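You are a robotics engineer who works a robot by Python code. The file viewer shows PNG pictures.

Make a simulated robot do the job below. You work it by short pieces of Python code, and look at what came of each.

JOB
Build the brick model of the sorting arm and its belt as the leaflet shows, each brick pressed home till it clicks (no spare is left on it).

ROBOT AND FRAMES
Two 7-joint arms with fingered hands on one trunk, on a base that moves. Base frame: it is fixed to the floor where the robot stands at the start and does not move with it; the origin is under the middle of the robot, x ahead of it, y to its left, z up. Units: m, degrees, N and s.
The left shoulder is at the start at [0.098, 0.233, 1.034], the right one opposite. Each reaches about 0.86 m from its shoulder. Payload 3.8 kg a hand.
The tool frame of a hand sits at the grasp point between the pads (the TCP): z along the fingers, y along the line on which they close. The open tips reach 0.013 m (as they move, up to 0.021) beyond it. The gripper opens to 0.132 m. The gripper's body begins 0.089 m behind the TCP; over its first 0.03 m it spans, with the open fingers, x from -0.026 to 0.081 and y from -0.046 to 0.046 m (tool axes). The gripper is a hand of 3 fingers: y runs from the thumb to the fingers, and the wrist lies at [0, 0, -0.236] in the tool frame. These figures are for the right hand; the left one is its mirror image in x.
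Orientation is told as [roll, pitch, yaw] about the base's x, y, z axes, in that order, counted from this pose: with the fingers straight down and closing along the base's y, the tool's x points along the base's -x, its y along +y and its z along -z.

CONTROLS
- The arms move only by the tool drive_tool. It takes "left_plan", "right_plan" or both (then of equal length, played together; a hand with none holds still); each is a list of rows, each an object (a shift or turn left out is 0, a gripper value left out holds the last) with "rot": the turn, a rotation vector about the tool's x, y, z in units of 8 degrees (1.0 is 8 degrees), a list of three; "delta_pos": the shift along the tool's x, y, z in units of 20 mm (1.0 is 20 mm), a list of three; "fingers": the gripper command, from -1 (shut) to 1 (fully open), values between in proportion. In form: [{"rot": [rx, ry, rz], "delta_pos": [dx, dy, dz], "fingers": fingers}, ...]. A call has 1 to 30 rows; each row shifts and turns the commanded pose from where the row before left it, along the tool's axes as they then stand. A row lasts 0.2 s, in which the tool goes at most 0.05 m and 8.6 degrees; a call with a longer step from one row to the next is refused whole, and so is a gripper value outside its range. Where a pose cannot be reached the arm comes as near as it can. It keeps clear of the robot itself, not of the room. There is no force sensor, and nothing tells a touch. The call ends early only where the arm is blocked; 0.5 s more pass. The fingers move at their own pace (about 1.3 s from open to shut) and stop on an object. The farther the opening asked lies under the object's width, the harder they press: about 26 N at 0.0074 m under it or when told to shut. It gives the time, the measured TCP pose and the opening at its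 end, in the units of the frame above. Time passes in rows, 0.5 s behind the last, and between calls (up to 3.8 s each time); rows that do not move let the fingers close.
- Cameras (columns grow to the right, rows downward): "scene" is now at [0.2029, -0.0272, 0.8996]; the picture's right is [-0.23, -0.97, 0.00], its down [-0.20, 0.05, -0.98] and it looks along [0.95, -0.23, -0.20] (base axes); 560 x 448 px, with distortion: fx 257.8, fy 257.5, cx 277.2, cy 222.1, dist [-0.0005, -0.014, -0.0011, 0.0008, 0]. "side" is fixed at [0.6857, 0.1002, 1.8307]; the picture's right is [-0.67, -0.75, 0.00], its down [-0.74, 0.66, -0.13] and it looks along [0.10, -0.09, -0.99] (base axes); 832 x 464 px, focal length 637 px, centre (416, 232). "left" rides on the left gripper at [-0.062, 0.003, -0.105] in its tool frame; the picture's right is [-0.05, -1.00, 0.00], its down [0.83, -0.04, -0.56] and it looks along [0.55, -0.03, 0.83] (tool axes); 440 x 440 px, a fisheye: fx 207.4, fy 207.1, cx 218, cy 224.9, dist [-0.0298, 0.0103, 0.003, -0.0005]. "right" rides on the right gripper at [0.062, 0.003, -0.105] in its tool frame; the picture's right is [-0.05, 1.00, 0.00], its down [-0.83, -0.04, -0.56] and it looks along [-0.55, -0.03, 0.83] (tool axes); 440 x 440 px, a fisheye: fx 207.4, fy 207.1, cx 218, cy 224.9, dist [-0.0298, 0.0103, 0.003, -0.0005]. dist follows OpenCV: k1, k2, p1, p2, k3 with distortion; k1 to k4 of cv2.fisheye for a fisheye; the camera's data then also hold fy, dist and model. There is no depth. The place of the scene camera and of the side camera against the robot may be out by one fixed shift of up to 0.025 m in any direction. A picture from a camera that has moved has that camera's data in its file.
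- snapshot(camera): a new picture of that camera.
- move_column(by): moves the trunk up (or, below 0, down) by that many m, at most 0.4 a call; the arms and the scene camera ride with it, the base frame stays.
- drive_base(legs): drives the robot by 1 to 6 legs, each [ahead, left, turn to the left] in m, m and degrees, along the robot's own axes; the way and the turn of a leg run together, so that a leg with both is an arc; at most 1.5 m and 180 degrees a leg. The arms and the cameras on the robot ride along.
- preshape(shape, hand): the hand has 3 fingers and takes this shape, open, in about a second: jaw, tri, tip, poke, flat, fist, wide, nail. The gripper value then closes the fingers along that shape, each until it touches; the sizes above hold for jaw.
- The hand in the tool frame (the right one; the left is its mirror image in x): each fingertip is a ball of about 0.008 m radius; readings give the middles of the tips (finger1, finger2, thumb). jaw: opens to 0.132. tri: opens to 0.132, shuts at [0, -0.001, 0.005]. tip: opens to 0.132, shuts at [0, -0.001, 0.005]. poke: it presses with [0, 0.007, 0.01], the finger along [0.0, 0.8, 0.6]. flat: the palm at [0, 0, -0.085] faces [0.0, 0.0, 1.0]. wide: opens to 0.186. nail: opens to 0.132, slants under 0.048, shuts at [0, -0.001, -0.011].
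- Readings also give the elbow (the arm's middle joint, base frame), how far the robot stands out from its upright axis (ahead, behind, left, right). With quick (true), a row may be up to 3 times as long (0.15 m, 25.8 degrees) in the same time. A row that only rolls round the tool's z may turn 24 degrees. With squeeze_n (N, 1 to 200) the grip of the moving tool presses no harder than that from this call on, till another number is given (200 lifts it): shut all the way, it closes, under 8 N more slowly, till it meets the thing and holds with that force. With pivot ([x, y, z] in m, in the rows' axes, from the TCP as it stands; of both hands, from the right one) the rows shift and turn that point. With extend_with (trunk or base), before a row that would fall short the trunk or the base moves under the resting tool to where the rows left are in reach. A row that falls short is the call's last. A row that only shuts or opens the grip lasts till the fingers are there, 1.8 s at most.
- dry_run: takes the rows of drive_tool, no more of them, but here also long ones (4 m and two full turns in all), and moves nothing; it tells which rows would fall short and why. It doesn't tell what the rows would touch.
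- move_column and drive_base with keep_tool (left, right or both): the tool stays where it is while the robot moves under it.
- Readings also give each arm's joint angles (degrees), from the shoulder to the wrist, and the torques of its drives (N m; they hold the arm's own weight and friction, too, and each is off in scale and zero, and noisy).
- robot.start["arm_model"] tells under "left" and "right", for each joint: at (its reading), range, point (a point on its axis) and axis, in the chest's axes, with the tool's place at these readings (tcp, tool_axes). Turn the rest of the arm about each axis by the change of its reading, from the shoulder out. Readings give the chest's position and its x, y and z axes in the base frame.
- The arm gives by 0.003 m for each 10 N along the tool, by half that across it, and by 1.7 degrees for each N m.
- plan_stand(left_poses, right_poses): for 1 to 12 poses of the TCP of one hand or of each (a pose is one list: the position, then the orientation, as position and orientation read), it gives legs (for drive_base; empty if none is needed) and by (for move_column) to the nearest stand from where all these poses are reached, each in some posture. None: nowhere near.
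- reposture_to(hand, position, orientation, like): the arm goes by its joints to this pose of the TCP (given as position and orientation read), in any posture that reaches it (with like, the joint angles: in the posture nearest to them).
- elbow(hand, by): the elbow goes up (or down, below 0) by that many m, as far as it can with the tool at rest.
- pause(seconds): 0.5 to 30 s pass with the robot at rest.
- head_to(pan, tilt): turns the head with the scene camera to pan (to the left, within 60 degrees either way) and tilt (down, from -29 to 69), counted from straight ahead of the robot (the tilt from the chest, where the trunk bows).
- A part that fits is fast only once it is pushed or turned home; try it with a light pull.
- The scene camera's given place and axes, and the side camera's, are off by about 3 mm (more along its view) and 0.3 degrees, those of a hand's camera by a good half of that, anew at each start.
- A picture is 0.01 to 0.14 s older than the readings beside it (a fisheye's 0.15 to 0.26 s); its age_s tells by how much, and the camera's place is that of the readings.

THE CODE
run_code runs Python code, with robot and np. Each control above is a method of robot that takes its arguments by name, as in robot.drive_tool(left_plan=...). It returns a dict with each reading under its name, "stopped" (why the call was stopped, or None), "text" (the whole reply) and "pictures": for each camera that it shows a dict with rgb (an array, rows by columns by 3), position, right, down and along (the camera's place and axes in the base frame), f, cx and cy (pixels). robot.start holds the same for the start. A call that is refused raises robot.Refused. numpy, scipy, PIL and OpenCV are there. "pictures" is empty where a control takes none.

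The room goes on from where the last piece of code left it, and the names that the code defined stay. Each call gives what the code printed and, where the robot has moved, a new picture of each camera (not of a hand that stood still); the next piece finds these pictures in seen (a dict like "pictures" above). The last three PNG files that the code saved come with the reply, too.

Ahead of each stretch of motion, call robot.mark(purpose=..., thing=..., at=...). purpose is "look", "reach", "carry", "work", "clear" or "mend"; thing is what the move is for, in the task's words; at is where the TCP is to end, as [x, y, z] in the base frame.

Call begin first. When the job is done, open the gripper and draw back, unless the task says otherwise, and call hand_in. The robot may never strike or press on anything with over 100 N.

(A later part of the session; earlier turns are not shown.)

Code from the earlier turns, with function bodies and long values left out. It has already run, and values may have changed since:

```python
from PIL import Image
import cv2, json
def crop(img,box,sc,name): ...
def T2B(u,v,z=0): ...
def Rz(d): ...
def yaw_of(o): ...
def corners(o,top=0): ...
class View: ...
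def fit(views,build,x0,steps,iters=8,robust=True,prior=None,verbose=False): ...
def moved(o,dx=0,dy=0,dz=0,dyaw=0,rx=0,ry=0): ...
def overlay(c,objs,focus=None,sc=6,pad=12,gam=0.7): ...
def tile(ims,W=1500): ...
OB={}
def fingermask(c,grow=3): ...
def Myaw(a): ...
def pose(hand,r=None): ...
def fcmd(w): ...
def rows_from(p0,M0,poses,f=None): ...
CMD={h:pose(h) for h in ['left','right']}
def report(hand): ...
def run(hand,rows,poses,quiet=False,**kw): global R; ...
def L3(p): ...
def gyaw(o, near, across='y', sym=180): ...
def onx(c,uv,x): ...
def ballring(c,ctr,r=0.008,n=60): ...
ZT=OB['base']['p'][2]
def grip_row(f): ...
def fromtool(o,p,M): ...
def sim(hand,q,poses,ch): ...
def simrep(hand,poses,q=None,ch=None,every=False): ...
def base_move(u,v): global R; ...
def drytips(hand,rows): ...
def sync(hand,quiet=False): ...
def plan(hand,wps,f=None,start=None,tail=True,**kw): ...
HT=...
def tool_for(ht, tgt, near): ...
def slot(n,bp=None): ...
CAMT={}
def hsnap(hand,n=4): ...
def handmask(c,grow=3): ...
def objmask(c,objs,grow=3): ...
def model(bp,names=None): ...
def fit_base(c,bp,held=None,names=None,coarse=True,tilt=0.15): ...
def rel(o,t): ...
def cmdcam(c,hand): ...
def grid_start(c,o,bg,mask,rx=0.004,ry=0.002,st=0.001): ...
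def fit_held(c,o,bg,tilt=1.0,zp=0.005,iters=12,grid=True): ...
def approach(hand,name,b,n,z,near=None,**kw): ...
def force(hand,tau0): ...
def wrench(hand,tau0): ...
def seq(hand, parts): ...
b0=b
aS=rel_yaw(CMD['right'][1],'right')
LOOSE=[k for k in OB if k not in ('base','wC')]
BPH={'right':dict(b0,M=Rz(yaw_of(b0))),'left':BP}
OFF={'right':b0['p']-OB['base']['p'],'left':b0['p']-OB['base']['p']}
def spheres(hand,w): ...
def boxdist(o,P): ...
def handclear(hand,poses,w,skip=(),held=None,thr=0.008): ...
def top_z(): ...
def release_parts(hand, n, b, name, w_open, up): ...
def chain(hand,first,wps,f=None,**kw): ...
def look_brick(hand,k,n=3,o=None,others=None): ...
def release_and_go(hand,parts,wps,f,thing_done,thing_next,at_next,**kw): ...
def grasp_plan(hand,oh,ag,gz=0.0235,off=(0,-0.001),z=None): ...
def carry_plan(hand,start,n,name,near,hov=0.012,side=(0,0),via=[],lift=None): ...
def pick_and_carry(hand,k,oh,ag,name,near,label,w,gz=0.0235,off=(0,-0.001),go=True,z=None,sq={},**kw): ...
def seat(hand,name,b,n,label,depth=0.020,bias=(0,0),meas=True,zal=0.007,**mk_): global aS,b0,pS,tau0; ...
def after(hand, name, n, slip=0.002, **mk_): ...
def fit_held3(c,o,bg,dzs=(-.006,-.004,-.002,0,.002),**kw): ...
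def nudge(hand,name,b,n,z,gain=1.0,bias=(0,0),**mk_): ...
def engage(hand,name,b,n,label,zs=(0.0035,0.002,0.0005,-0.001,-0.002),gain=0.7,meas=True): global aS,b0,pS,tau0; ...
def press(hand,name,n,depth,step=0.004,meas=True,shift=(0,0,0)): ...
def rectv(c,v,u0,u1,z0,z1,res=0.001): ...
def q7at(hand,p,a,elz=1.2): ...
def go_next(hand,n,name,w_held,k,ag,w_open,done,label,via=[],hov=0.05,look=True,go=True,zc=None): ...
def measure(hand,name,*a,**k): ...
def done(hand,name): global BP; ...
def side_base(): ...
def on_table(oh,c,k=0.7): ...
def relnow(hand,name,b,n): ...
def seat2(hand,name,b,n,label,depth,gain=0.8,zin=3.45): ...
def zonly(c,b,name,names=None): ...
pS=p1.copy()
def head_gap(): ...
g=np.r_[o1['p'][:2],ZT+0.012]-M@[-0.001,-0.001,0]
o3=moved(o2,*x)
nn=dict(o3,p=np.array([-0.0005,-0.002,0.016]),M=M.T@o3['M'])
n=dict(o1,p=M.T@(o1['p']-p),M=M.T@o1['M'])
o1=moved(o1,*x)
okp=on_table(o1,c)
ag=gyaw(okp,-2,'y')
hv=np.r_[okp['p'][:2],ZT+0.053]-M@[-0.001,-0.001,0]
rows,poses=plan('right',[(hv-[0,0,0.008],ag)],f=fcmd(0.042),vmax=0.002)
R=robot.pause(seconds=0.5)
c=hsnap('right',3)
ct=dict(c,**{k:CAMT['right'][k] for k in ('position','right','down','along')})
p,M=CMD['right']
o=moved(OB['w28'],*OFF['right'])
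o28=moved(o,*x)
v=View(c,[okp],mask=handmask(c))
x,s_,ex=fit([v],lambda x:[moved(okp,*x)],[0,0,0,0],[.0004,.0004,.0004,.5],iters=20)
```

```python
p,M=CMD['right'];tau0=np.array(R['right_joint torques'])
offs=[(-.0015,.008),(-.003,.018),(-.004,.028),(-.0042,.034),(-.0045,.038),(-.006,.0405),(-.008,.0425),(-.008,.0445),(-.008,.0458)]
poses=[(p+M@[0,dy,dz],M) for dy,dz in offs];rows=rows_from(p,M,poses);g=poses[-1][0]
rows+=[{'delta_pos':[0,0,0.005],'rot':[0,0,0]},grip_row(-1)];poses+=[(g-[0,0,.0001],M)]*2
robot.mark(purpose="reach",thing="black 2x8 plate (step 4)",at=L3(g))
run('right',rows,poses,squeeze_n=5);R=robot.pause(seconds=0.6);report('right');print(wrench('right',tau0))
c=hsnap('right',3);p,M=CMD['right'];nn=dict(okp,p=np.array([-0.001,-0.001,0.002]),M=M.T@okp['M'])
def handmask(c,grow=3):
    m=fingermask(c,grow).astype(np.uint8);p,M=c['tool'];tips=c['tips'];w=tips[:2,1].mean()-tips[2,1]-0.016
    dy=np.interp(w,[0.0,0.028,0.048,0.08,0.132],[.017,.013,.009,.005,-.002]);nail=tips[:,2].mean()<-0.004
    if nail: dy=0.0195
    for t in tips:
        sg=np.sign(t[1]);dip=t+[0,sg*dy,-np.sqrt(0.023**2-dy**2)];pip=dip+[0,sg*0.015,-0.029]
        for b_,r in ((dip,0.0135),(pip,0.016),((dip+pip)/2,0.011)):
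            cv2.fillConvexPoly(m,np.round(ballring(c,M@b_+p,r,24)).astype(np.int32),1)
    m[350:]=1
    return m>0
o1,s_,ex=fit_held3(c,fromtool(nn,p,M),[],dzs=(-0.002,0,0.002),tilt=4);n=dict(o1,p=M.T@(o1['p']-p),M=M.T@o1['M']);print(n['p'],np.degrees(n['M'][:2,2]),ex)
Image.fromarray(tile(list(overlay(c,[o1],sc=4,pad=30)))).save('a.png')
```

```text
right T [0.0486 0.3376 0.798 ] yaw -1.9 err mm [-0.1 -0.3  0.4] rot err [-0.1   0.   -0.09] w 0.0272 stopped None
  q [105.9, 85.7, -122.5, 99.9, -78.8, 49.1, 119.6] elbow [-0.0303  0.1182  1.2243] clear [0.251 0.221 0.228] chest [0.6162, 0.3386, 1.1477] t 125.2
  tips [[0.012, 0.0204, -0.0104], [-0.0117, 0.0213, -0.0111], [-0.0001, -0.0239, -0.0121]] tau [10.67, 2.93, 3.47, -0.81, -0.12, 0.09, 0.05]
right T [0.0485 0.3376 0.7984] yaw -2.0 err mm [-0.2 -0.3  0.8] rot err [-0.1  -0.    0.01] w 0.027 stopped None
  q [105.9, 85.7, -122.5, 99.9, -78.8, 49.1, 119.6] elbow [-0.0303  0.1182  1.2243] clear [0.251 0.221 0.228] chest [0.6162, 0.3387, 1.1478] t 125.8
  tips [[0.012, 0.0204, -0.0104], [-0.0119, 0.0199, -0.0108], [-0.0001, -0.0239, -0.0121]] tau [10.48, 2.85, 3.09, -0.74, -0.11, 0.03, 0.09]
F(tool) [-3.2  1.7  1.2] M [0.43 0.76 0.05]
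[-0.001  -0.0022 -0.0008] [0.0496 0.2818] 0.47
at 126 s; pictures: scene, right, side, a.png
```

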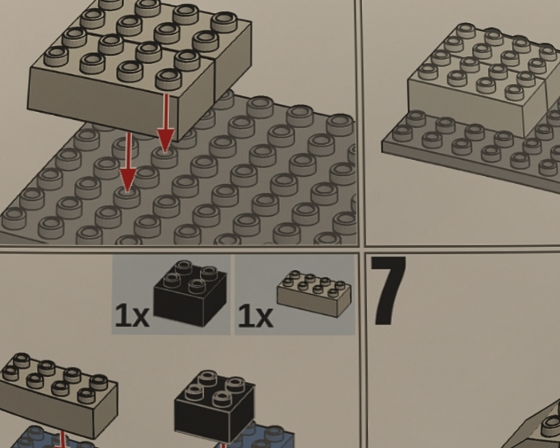

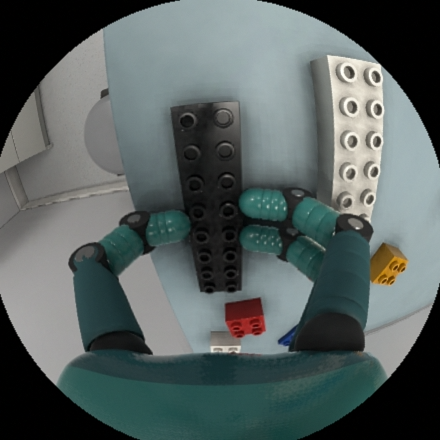

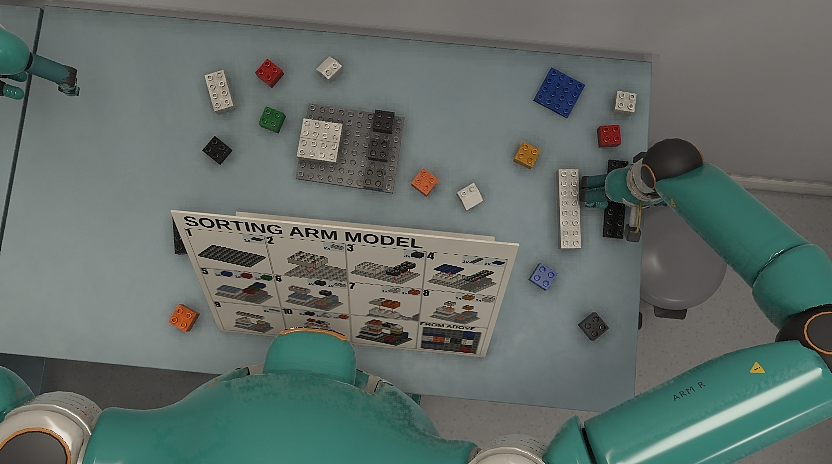

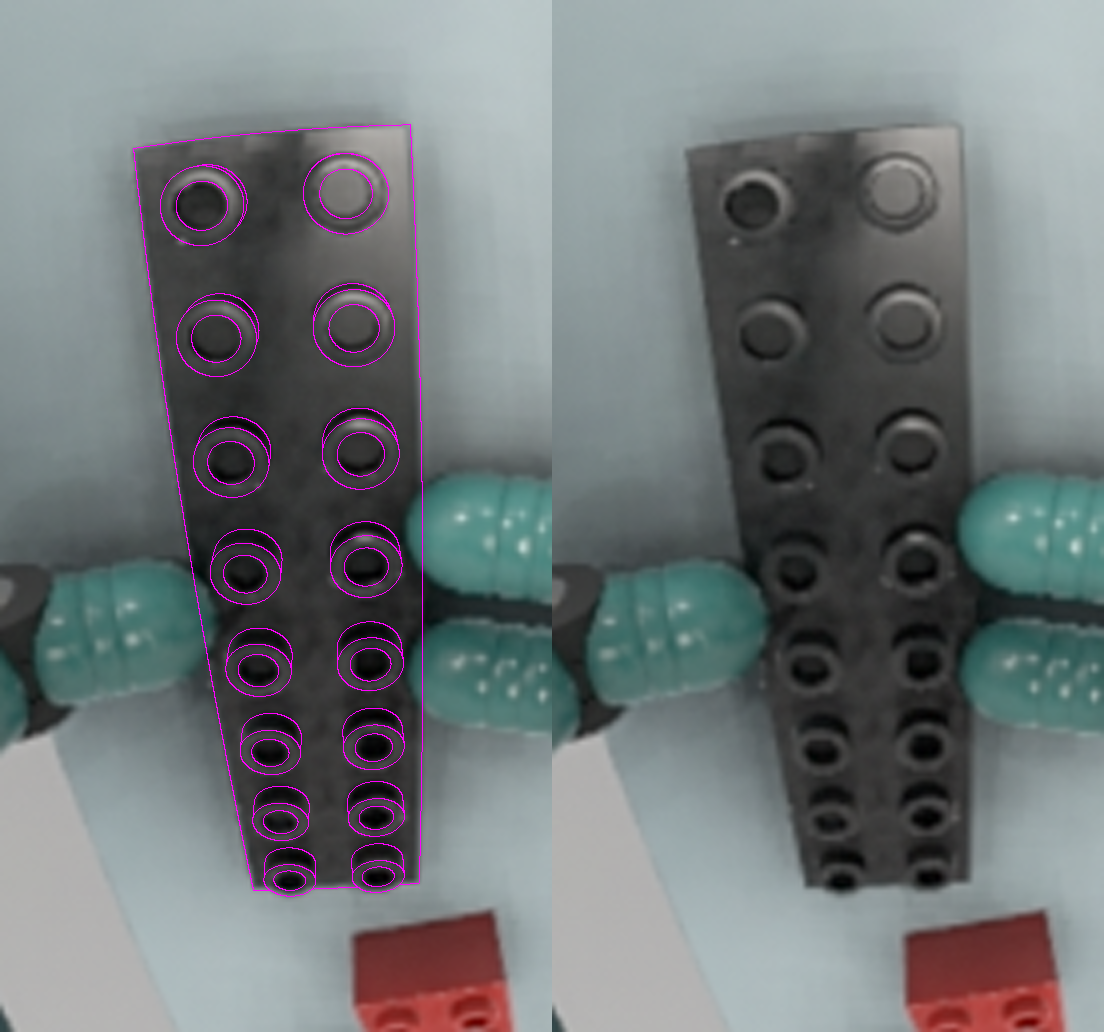

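```python
rows,poses=plan('right',[(p-[0,0,0.0035],ag)],vmax=0.002);run('right',rows,poses);print(len(rows),wrench('right',tau0))
c=hsnap('right',3);p,M=CMD['right']
o1,s_,ex=fit_held3(c,fromtool(n,p,M),[],dzs=(-0.002,0),tilt=4);n=dict(o1,p=M.T@(o1['p']-p),M=M.T@o1['M']);print(n['p'],np.degrees(n['M'][:2,2]),ex)
Image.fromarray(tile(list(overlay(c,[o1],sc=4,pad=30)))).save('a.png')
```

```text
right T [0.05   0.3377 0.7968] yaw -2.0 err mm [1.  0.6 2.7] rot err [-0.1  -0.    0.01] w 0.0275 stopped None
  q [105.6, 85.5, -122.4, 99.7, -78.8, 48.9, 119.6] elbow [-0.0332  0.1204  1.2195] clear [0.251 0.221 0.228] chest [0.6161, 0.3391, 1.1478] t 126.7
  tips [[0.012, 0.0204, -0.0104], [-0.0119, 0.0199, -0.0108], [-0.0002, -0.0245, -0.0129]] tau [9.25, 2.57, 2.59, -0.08, -0.1, -0.09, 0.11]
4 F(tool) [-4.   0.9 -2. ] M [0.33 1.05 0.03]
[-0.0008 -0.0023 -0.0023] [-0.1164  0.2397] 0.47
at 127 s; pictures: scene, side, a.png
```

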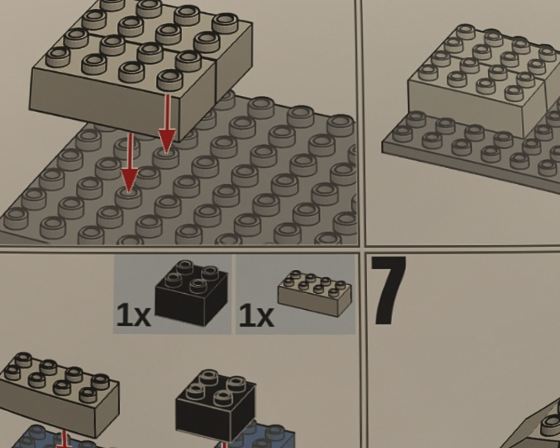

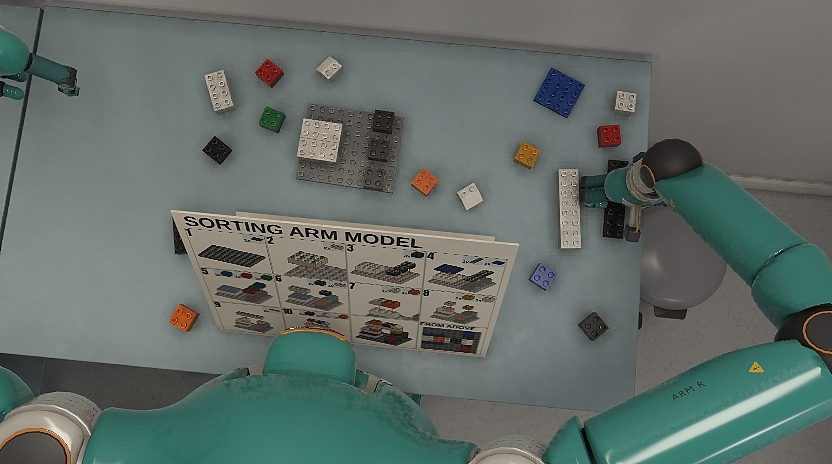

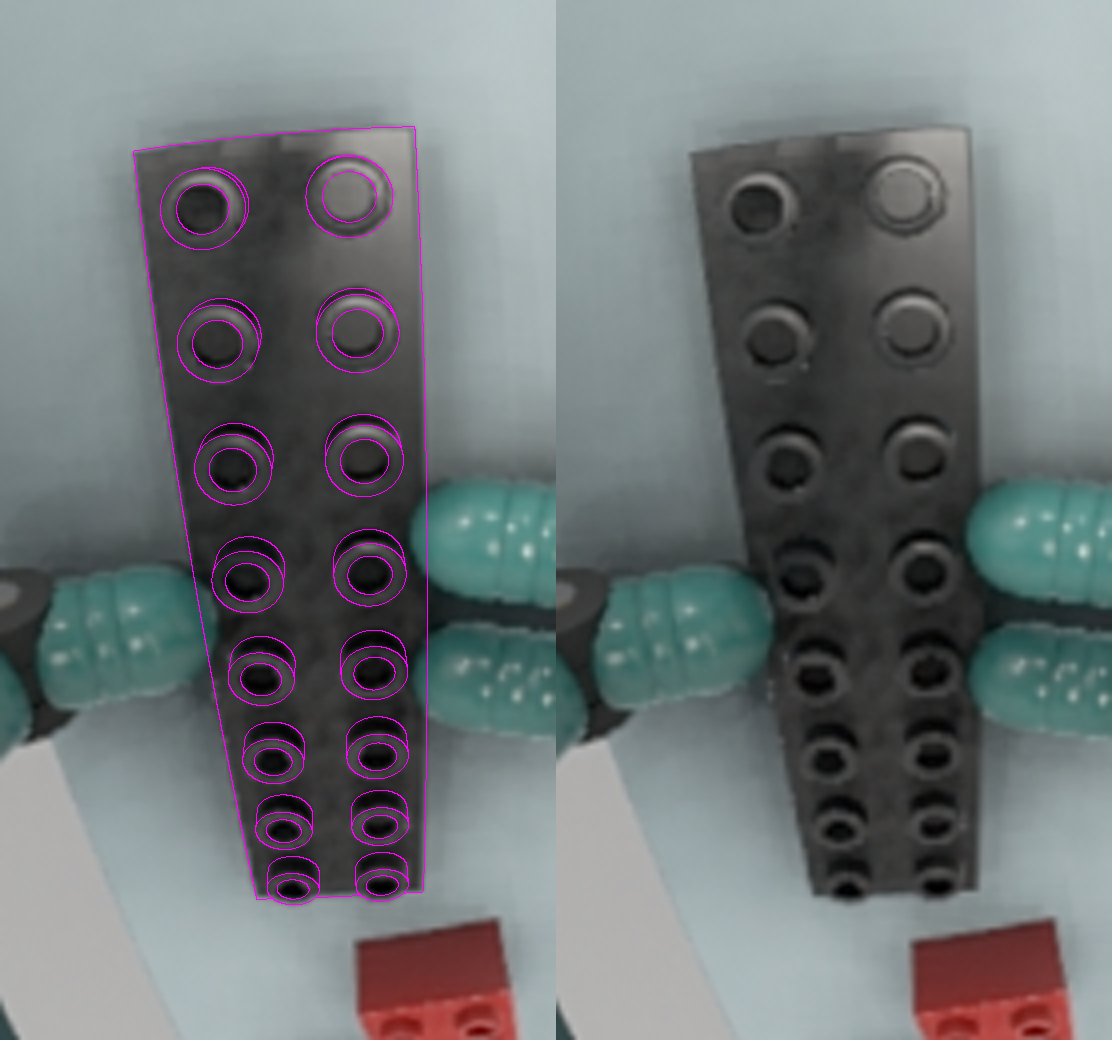

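```python
robot.mark(purpose="carry",thing="black 2x8 plate (step 4)",at=L3(slot('kp')['p']+[0,0,0.0]))
rows,poses=plan('right',[(p+[0,0,0.018],ag)],vmax=0.008,acc=0.005,vend=0.002);run('right',rows,poses);print(len(rows))
c=hsnap('right',3);p,M=CMD['right']
o1,s_,ex=fit_held3(c,fromtool(n,p,M),[],dzs=(0,0.002,0.004),tilt=4);n=dict(o1,p=M.T@(o1['p']-p),M=M.T@o1['M']);print(n['p'],np.degrees(n['M'][:2,2]),ex)
Image.fromarray(tile(list(overlay(c,[o1],sc=4,pad=30)))).save('a.png')
```

```text
right T [0.0495 0.3359 0.8113] yaw -2.0 err mm [-0.6  1.6 -0.8] rot err [-0.1  -0.    0.01] w 0.0247 stopped None
  q [107.4, 87.2, -121.8, 100.9, -78.6, 51.2, 119.4] elbow [-0.0371  0.1141  1.2315] clear [0.254 0.221 0.227] chest [0.6162, 0.3386, 1.1477] t 127.8
  tips [[0.012, 0.0191, -0.0104], [-0.0129, 0.0189, -0.0111], [-0.0004, -0.0223, -0.0117]] tau [10.85, 2.38, 3.7, -1.51, -0.03, 0.05, 0.07]
5
[-0.001  -0.0022  0.0018] [-0.3144  1.8678] 0.45
at 128 s; pictures: scene, right, side, a.png
```

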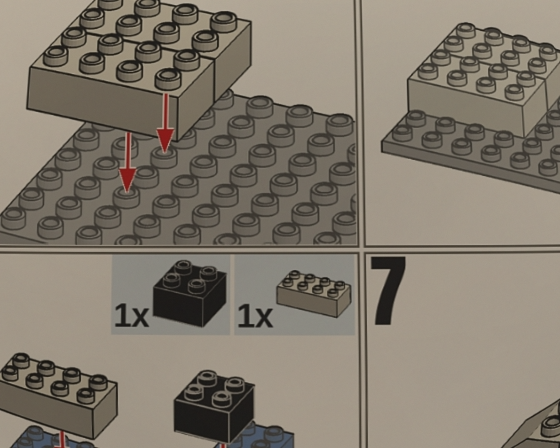

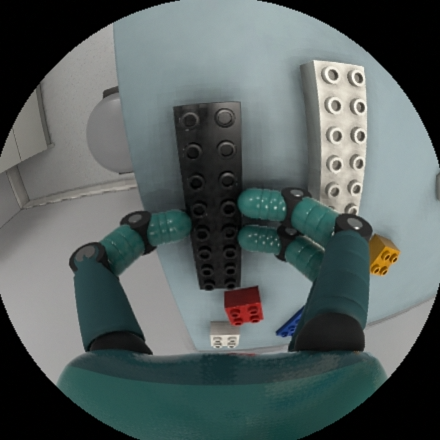

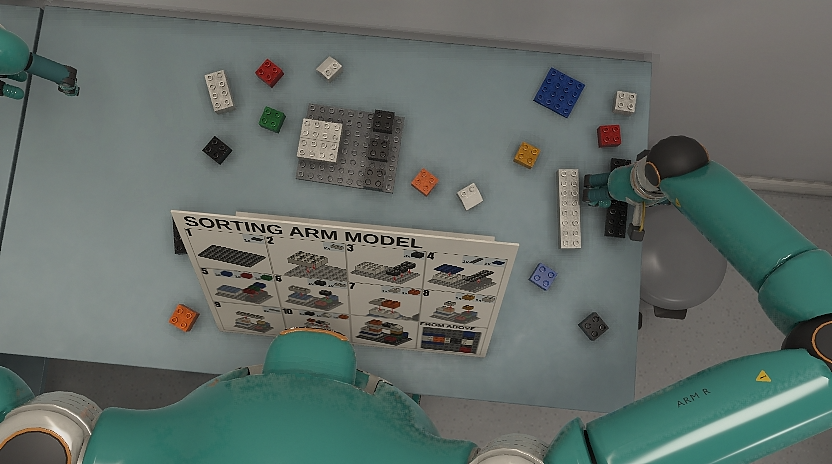

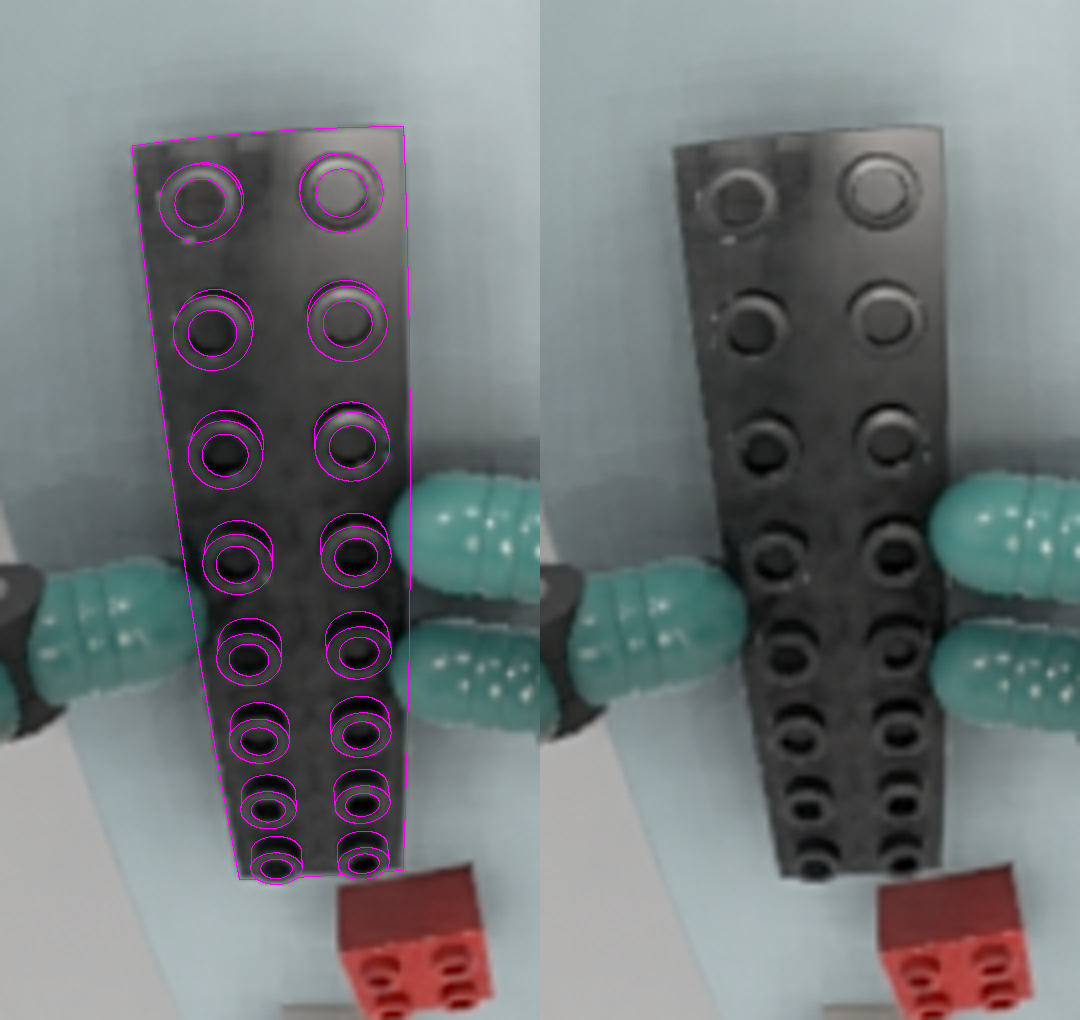

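```python
R=robot.pause(seconds=1.0);report('right')
c=hsnap('right',3);p,M=CMD['right']
o1,s_,ex=fit_held3(c,fromtool(n,p,M),[],dzs=(0,0.002),tilt=4);n=dict(o1,p=M.T@(o1['p']-p),M=M.T@o1['M']);print(n['p'],np.degrees(n['M'][:2,2]),ex)
Image.fromarray(tile(list(overlay(c,[o1],sc=4,pad=30)))).save('a.png')
```

```text
right T [0.0495 0.3359 0.8111] yaw -2.0 err mm [-0.6  1.6 -1. ] rot err [-0.1  -0.    0.01] w 0.0247 stopped None
  q [107.3, 87.2, -121.8, 100.9, -78.6, 51.2, 119.4] elbow [-0.0371  0.1141  1.2315] clear [0.254 0.221 0.227] chest [0.6162, 0.3386, 1.1477] t 128.8
  tips [[0.012, 0.0191, -0.0104], [-0.0129, 0.0189, -0.0111], [-0.0004, -0.0223, -0.0117]] tau [10.83, 2.16, 3.78, -1.2, -0.19, 0.04, 0.09]
[-0.001  -0.0023  0.002 ] [-0.2525  1.6065] 0.45
at 129 s; pictures: scene, side, a.png
```

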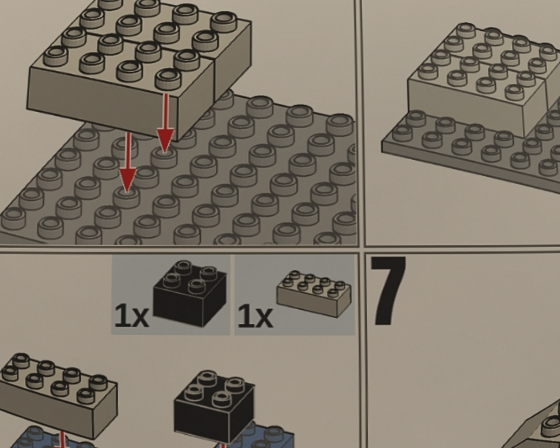

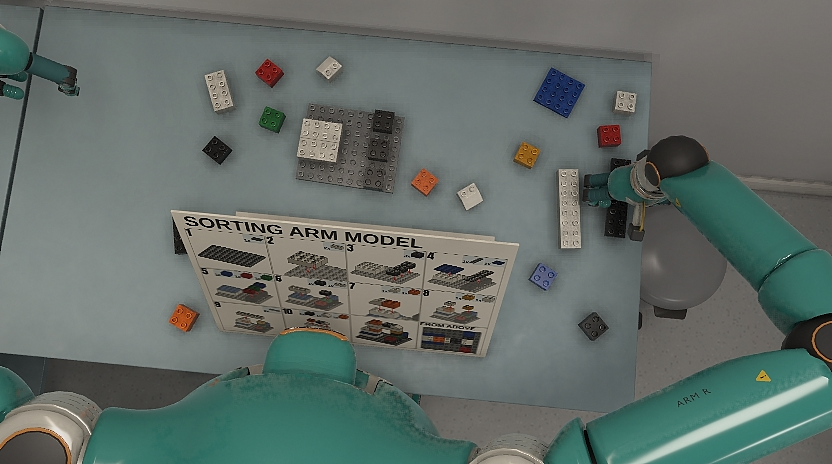

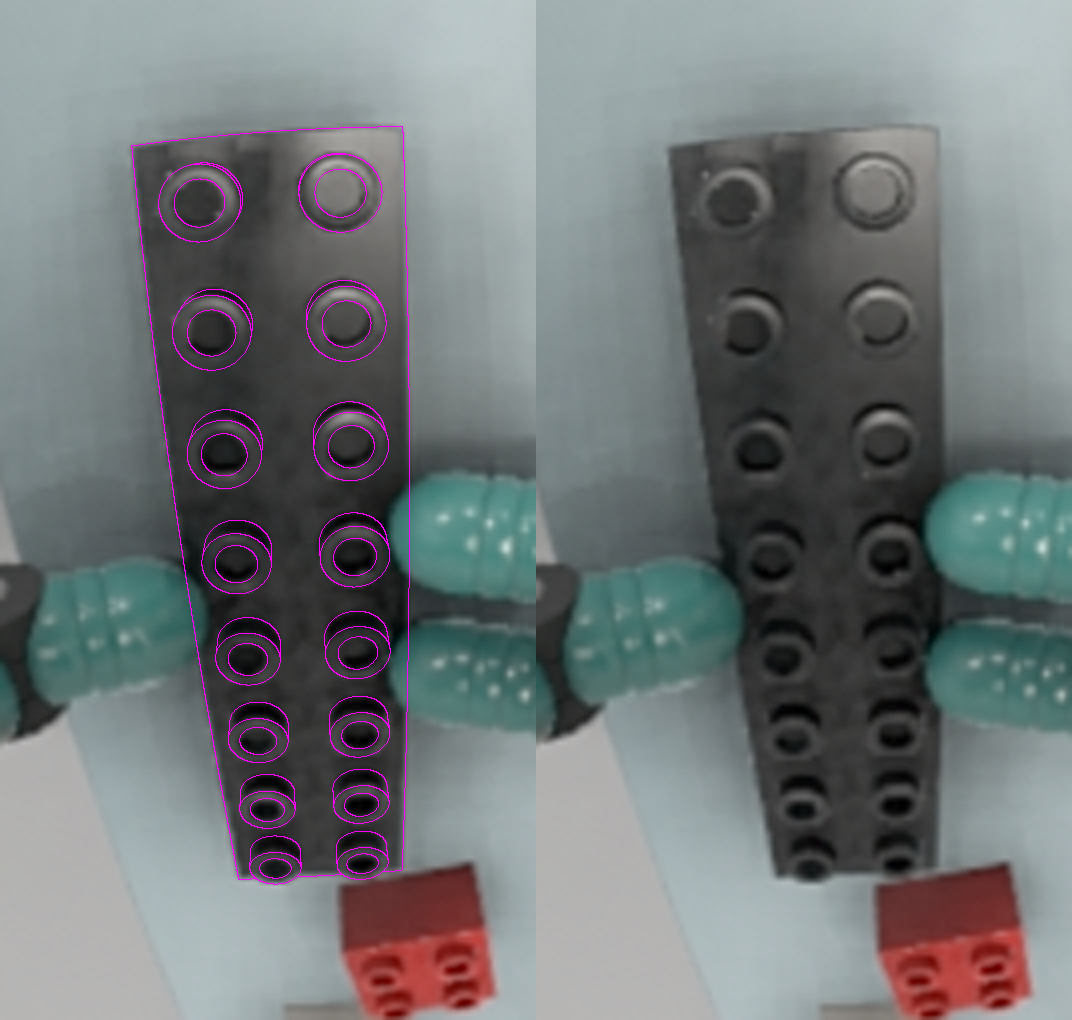

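```python
def spheres(hand,w):
    sx=1 if hand=='right' else -1;dy=np.interp(w,[0.0,0.028,0.048,0.08,0.132],[.017,.013,.009,.005,-.002]);S_=[];tz=0.007
    if R[hand+'_shape']=='nail' and w<0.05: dy=0.0205;tz=-0.0085
    for x,sg in ((.012,1),(-.012,1),(0,-1)):
        t=np.array([x,sg*(w/2+0.008),tz]);dip=t+[0,sg*dy,-np.sqrt(0.024**2-dy**2)];pip=dip+[0,sg*0.016,-0.029]
        S_+=[[*t,.0085],[*(t+dip)/2,.009],[*dip,.011],[*(dip+pip)/2,.011],[*pip,.014],[*(pip+[0,0,-.02]),.014]]
    S_+=[[0,0,-.125,.047],[0,0,-.18,.045],[sx*.062,0,-.118,.024]];return np.array(S_)
HT['right']=n;LOOSE.remove('kpl')
pk,a=tool_for(n,slot('kp',BPH['right']),-2);p=CMD['right'][0];zc=pk[2]+0.035
rows,poses=plan('right',[(np.r_[p[:2],zc],ag),(T2B(0.2,0.375,zc),ag),(np.r_[pk[:2],zc],a),(pk+[0,0,0.008],a)],vmax=0.03,acc=0.008,rad=0.02)
q,cl_=simrep('right',poses);c2=handclear('right',poses,0.026,held=n)
if cl_[:2].min()>0.08 and min(c2.values())>0.001:
    run('right',rows,poses);b,n,c=measure('right','kp',BPH['right'],tilt=2.0)
```

```text
right 21 rows; min clear [143. 134. 159.] end [143. 134. 163.] max e 0.0 end elbow [0.2047 0.2719 1.2226] swivel 34 q [ 116.   36. -110.   91.  -75.   58.  165.] margin [52. 57. 26. 38. 86. 56.  7.]
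  hand clear mm: {'f1': np.float64(3.7), 'f3': np.float64(3.3), 'f2': np.float64(3.6)}
right T [0.4387 0.3795 0.8343] yaw -3.3 err mm [0.3 0.6 0.8] rot err [-0.3  0.  -0.1] w 0.0241 stopped None
  q [115.3, 35.5, -110.3, 90.1, -74.4, 57.1, 164.4] elbow [0.2092 0.271  1.2262] clear [0.146 0.133 0.162] chest [0.6138, 0.3408, 1.1518] t 133.2
  tips [[0.012, 0.0191, -0.0104], [-0.0129, 0.0189, -0.0111], [-0.0004, -0.0223, -0.0117]] tau [16.36, 3.9, 3.84, -1.47, -0.18, -0.03, 0.16]
base-BP mm [-1.2  0.5 -1.3] yaw -0.04 tilt [0.23 0.23] ex 0.8
held in tool mm [-1.23 -2.13  2.06] tilt [0.32 2.02] sd [0.03 0.04 0.07 0.03 0.14 0.06] ex 0.36
held vs slot (mm, yaw, lean) [1.44 0.55 8.97] -0.16 [-0.28  1.69]
at 133 s; pictures: scene, right, side, a.png
```

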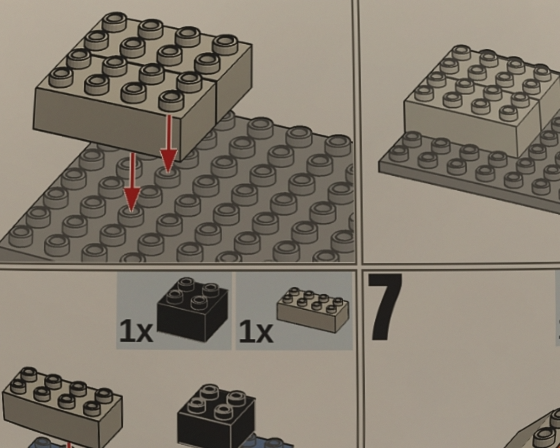

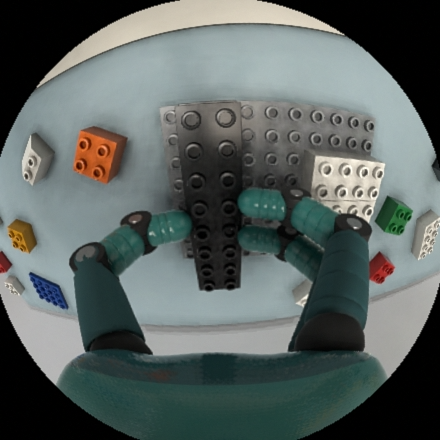

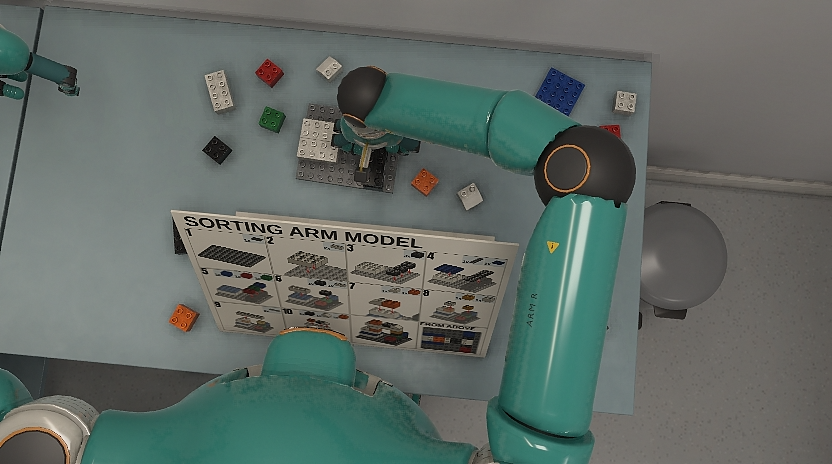

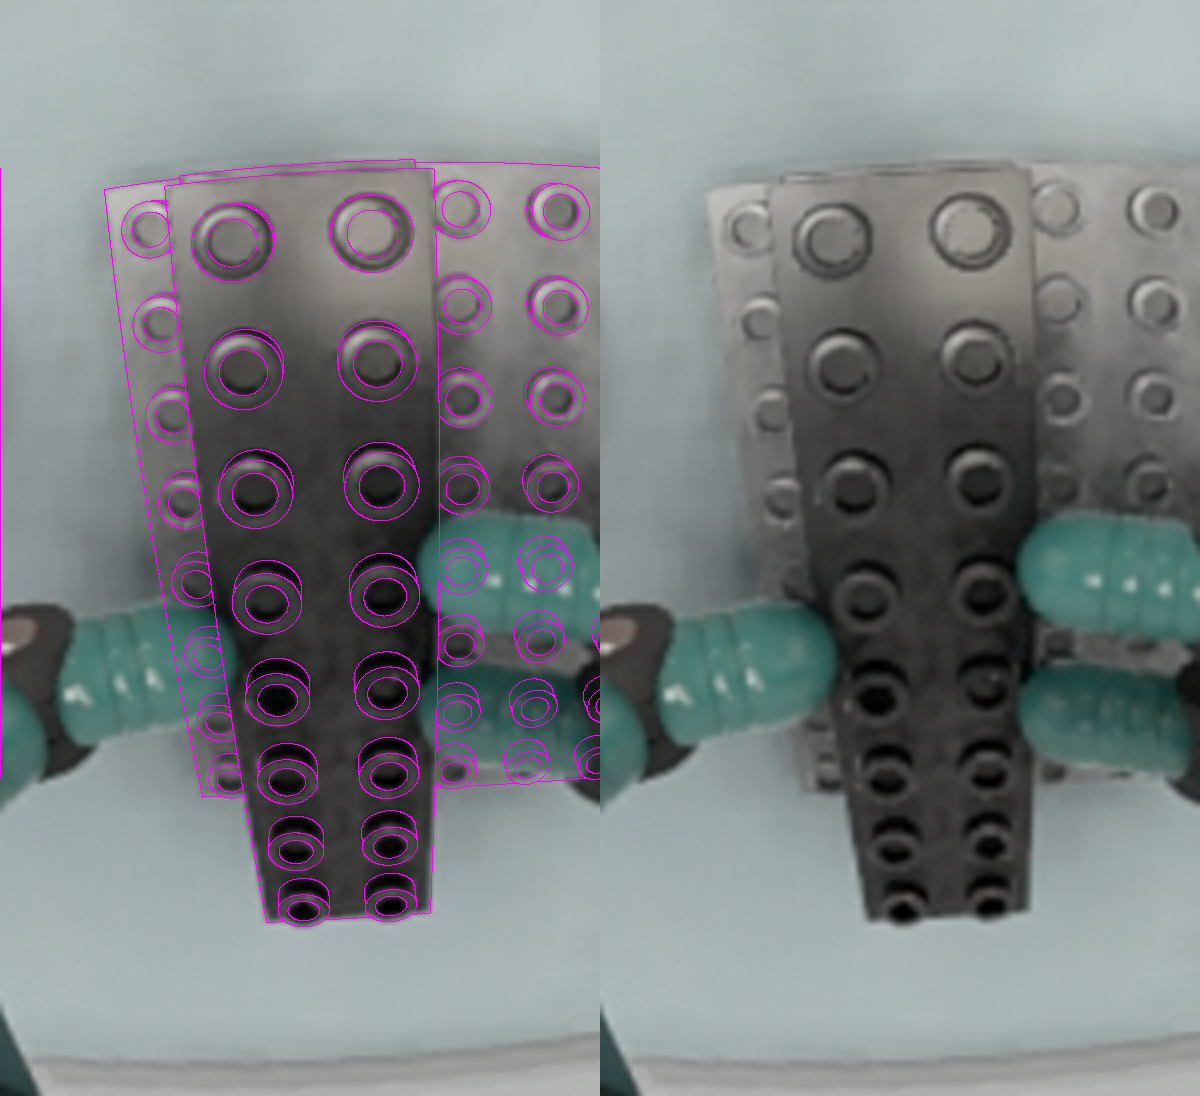

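```python
b,n,c=nudge('right','kp',b,n,0.0056,tilt=2.0)
```

```text
step [ 0.59 -1.45 -3.37] 3 rows
base-BP mm [-1.3  0.6 -0.8] yaw 0.12 tilt [0.26 0.24] ex 0.8
held in tool mm [-0.94 -2.12  1.64] tilt [0.13 2.01] sd [0.02 0.03 0.05 0.04 0.16 0.06] ex 0.33
held vs slot (mm, yaw, lean) [-0.29  0.09  5.52] -0.17 [-0.11  1.66]
at 134 s; pictures: scene, right, side, a.png
```

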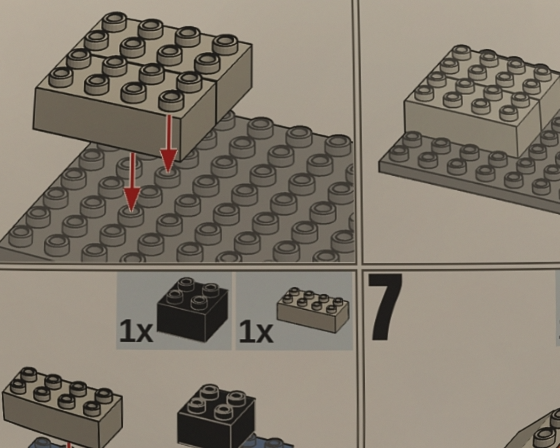

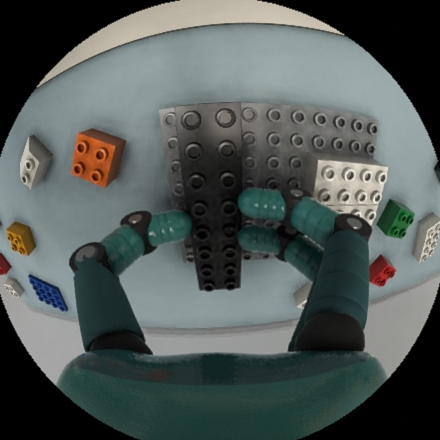

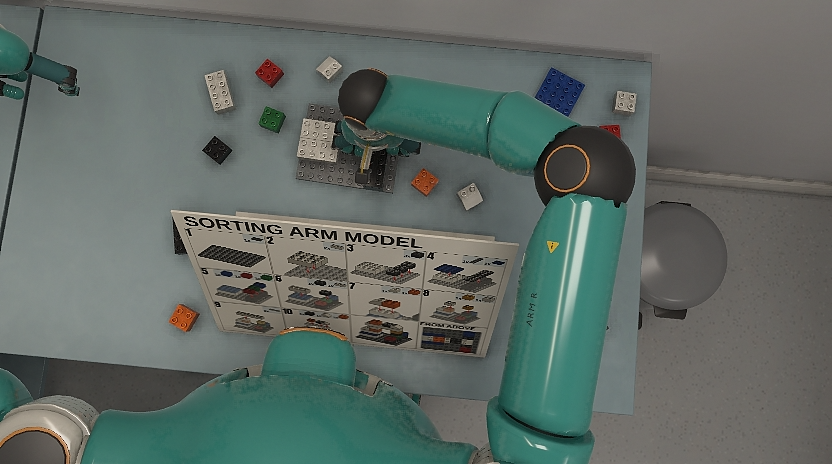

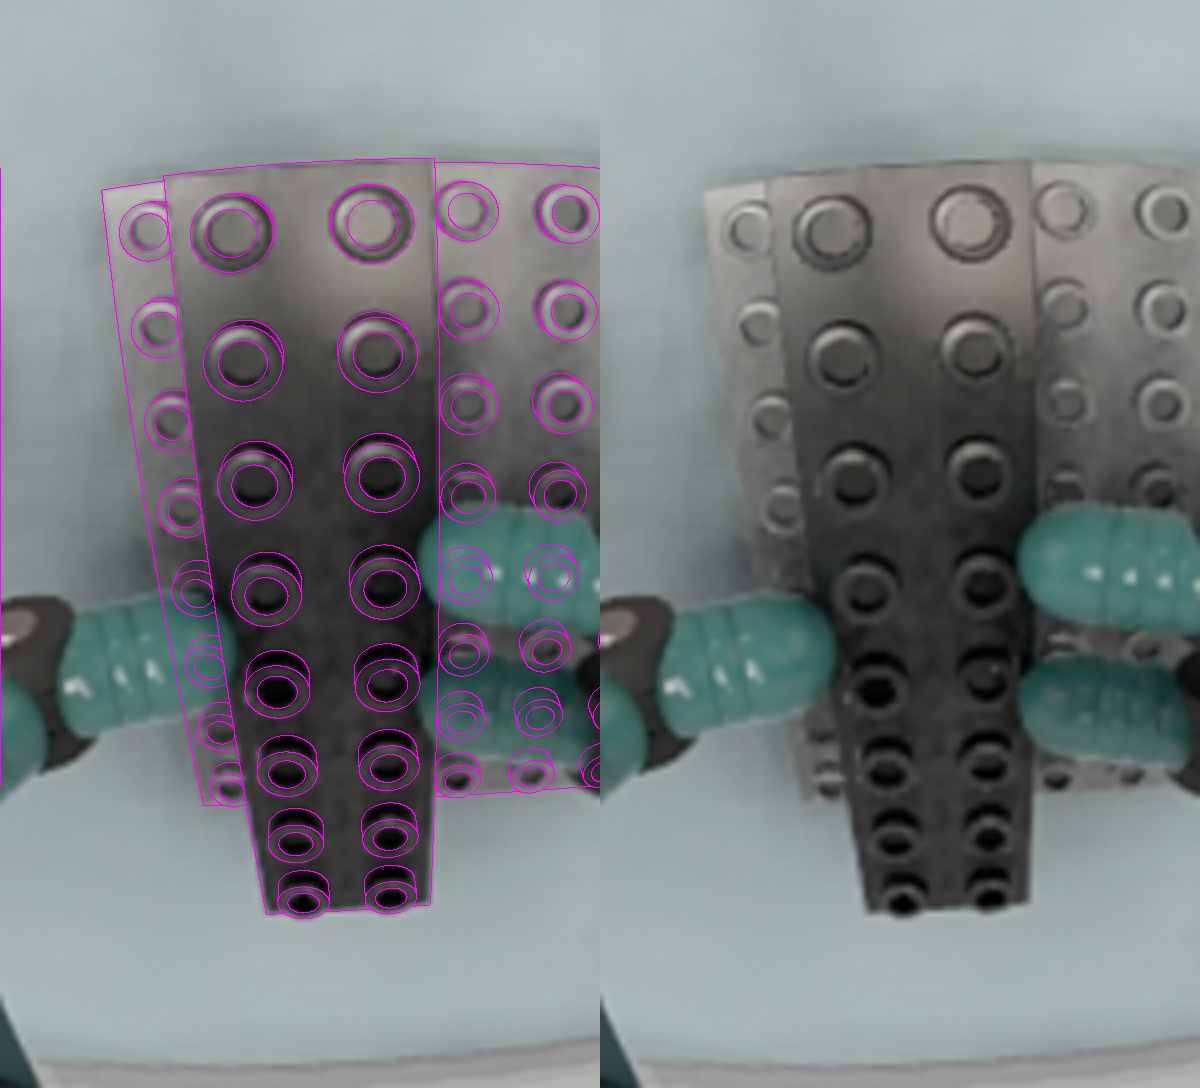

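```python
def engage_(hand,name,b,n,label,zs,gain=0.7):
    engage(hand,name,b,n,label,zs=zs,gain=gain,meas=False)
def after3(hand,name,n,dzs=(-0.004,-0.002,0),tilt=2.0):
    dz=pose(hand)[0][2]-CMD[hand][0][2];c=hsnap(hand);p,M=CMD[hand];o=fromtool(n,p,M)
    b,s1,e1=fit_base(c,moved(b0,0,0,-dz),moved(o,0,0,0.002));o,s2,e2=fit_held3(c,dict(o,M=Rz(yaw_of(o))),model(b),dzs=dzs,tilt=tilt);n=dict(o,p=M.T@(o['p']-p),M=M.T@o['M']);t=slot(name,b)
    print('arm gave',np.round((b['p']-b0['p'])*1000,1),'in tool',np.round(n['p']*1000,2),'ex',e1,e2,'\nheld vs slot',*rel(o,t),'z on grid',zonly(c,b,name))
    im,raw=overlay(c,model(b)+[o],focus=[o,t],sc=4,pad=30);Image.fromarray(tile([im,raw],1700)).save('a.png');return b,n,c
engage_('right','kp',b,n,"black 2x8 plate (step 4)",zs=(0.0048,0.0036,0.0022,0.0005,-0.0012,-0.0025,-0.0027),gain=0.6)
b,n,c=after3('right','kp',n)
```

```text
7 rows F(tool) [ -1.1   0.4 -13. ] M [ 0.19  0.25 -0.09] read-cmd [ 0.8 -0.1  6. ]
arm gave [-0.3 -0.1 -5.2] in tool [-0.82 -2.29  0.58] ex 0.8 0.33 
held vs slot [-0.12  0.06  3.46] -0.08 [0.37 1.16] z on grid (np.float64(3.18), np.float64(0.31))
at 135 s; pictures: scene, side, a.png
```

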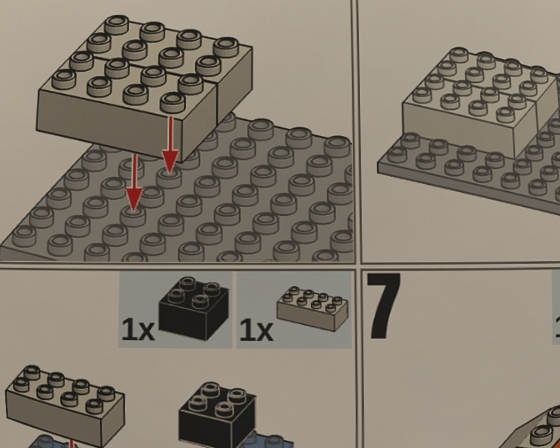

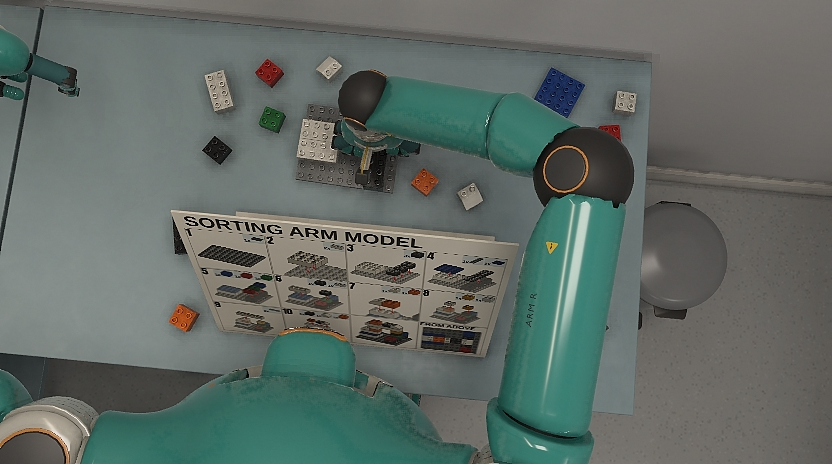

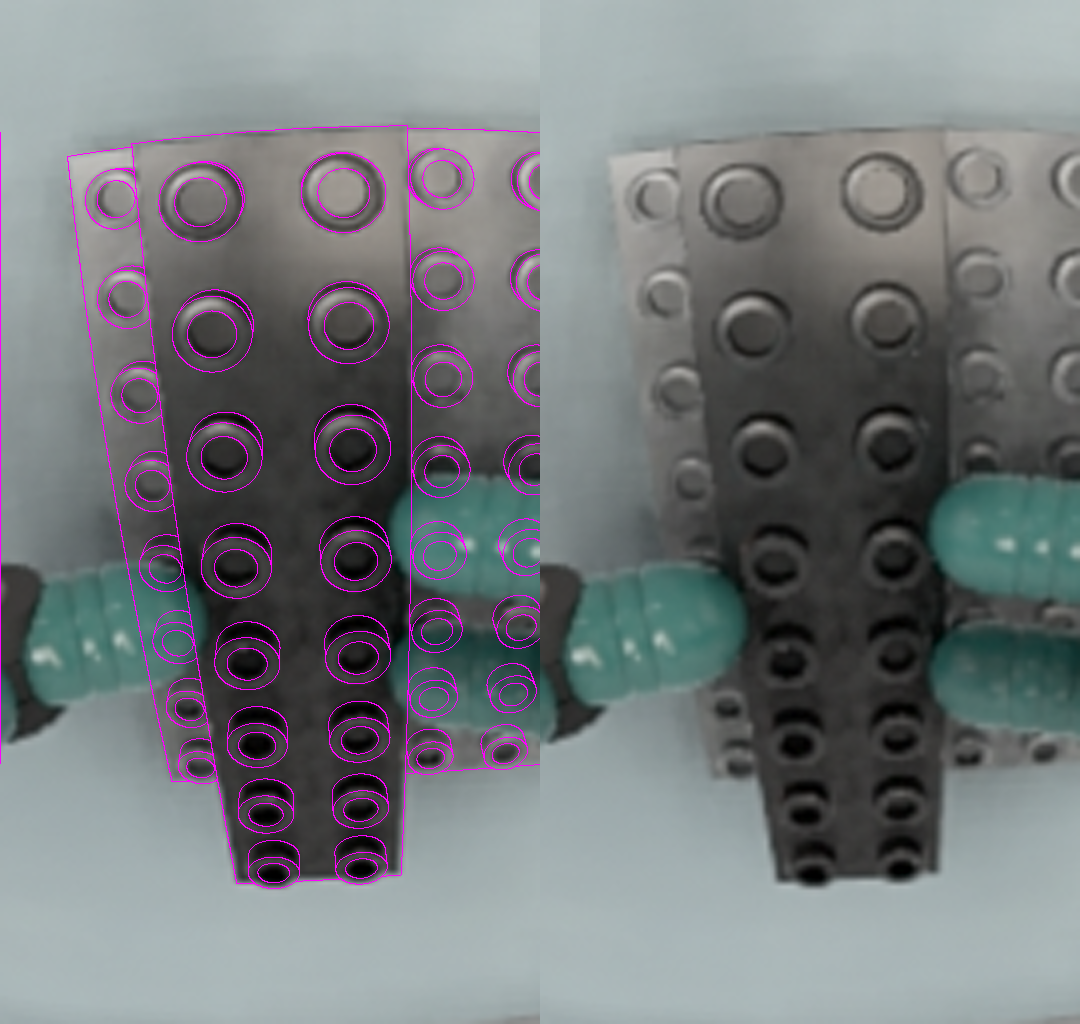

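```python
def press_(hand,depth,step=0.004,shift=(0,0,0),**kw):
    z0=CMD[hand][0][2]-pS[2];zs=list(np.linspace(z0,-depth,int(np.ceil(abs(z0+depth)/step))+1)[1:]);zs[-1]+=0.0004;zs+=[-depth]
    poses=[(pS+[0,0,z]+np.array(shift)*(i+1)/len(zs),Myaw(aS)) for i,z in enumerate(zs)];rows=rows_from(*CMD[hand],poses);run(hand,rows,poses,quiet=True,**kw);print(len(rows),'rows',wrench(hand,tau0),'read-cmd',np.round((pose(hand)[0]-CMD[hand][0])*1000,1),'w',R[hand+'_width'],R[hand+'_fingertips'])
press_('right',0.017,squeeze_n=14)
b,n,c=after3('right','kp',n,dzs=(-0.004,-0.002,0,0.002))
```

```text
5 rows F(tool) [  2.   -3.5 -30.9] M [ 0.05  0.11 -0.05] read-cmd [ 0.6  0.  16.6] w 0.0274 [[0.0122, 0.0186, -0.0121], [-0.0113, 0.0173, -0.0138], [-0.0002, -0.0252, -0.0126]]
arm gave [ -1.2  -0.6 -14.5] in tool [-2.73 -3.7   1.8 ] ex 0.8 0.4 
held vs slot [ 1.92 -0.29 -2.86] 0.23 [-1.06  0.57] z on grid (np.float64(-0.14), np.float64(0.31))
at 137 s; pictures: scene, right, side, a.png
```

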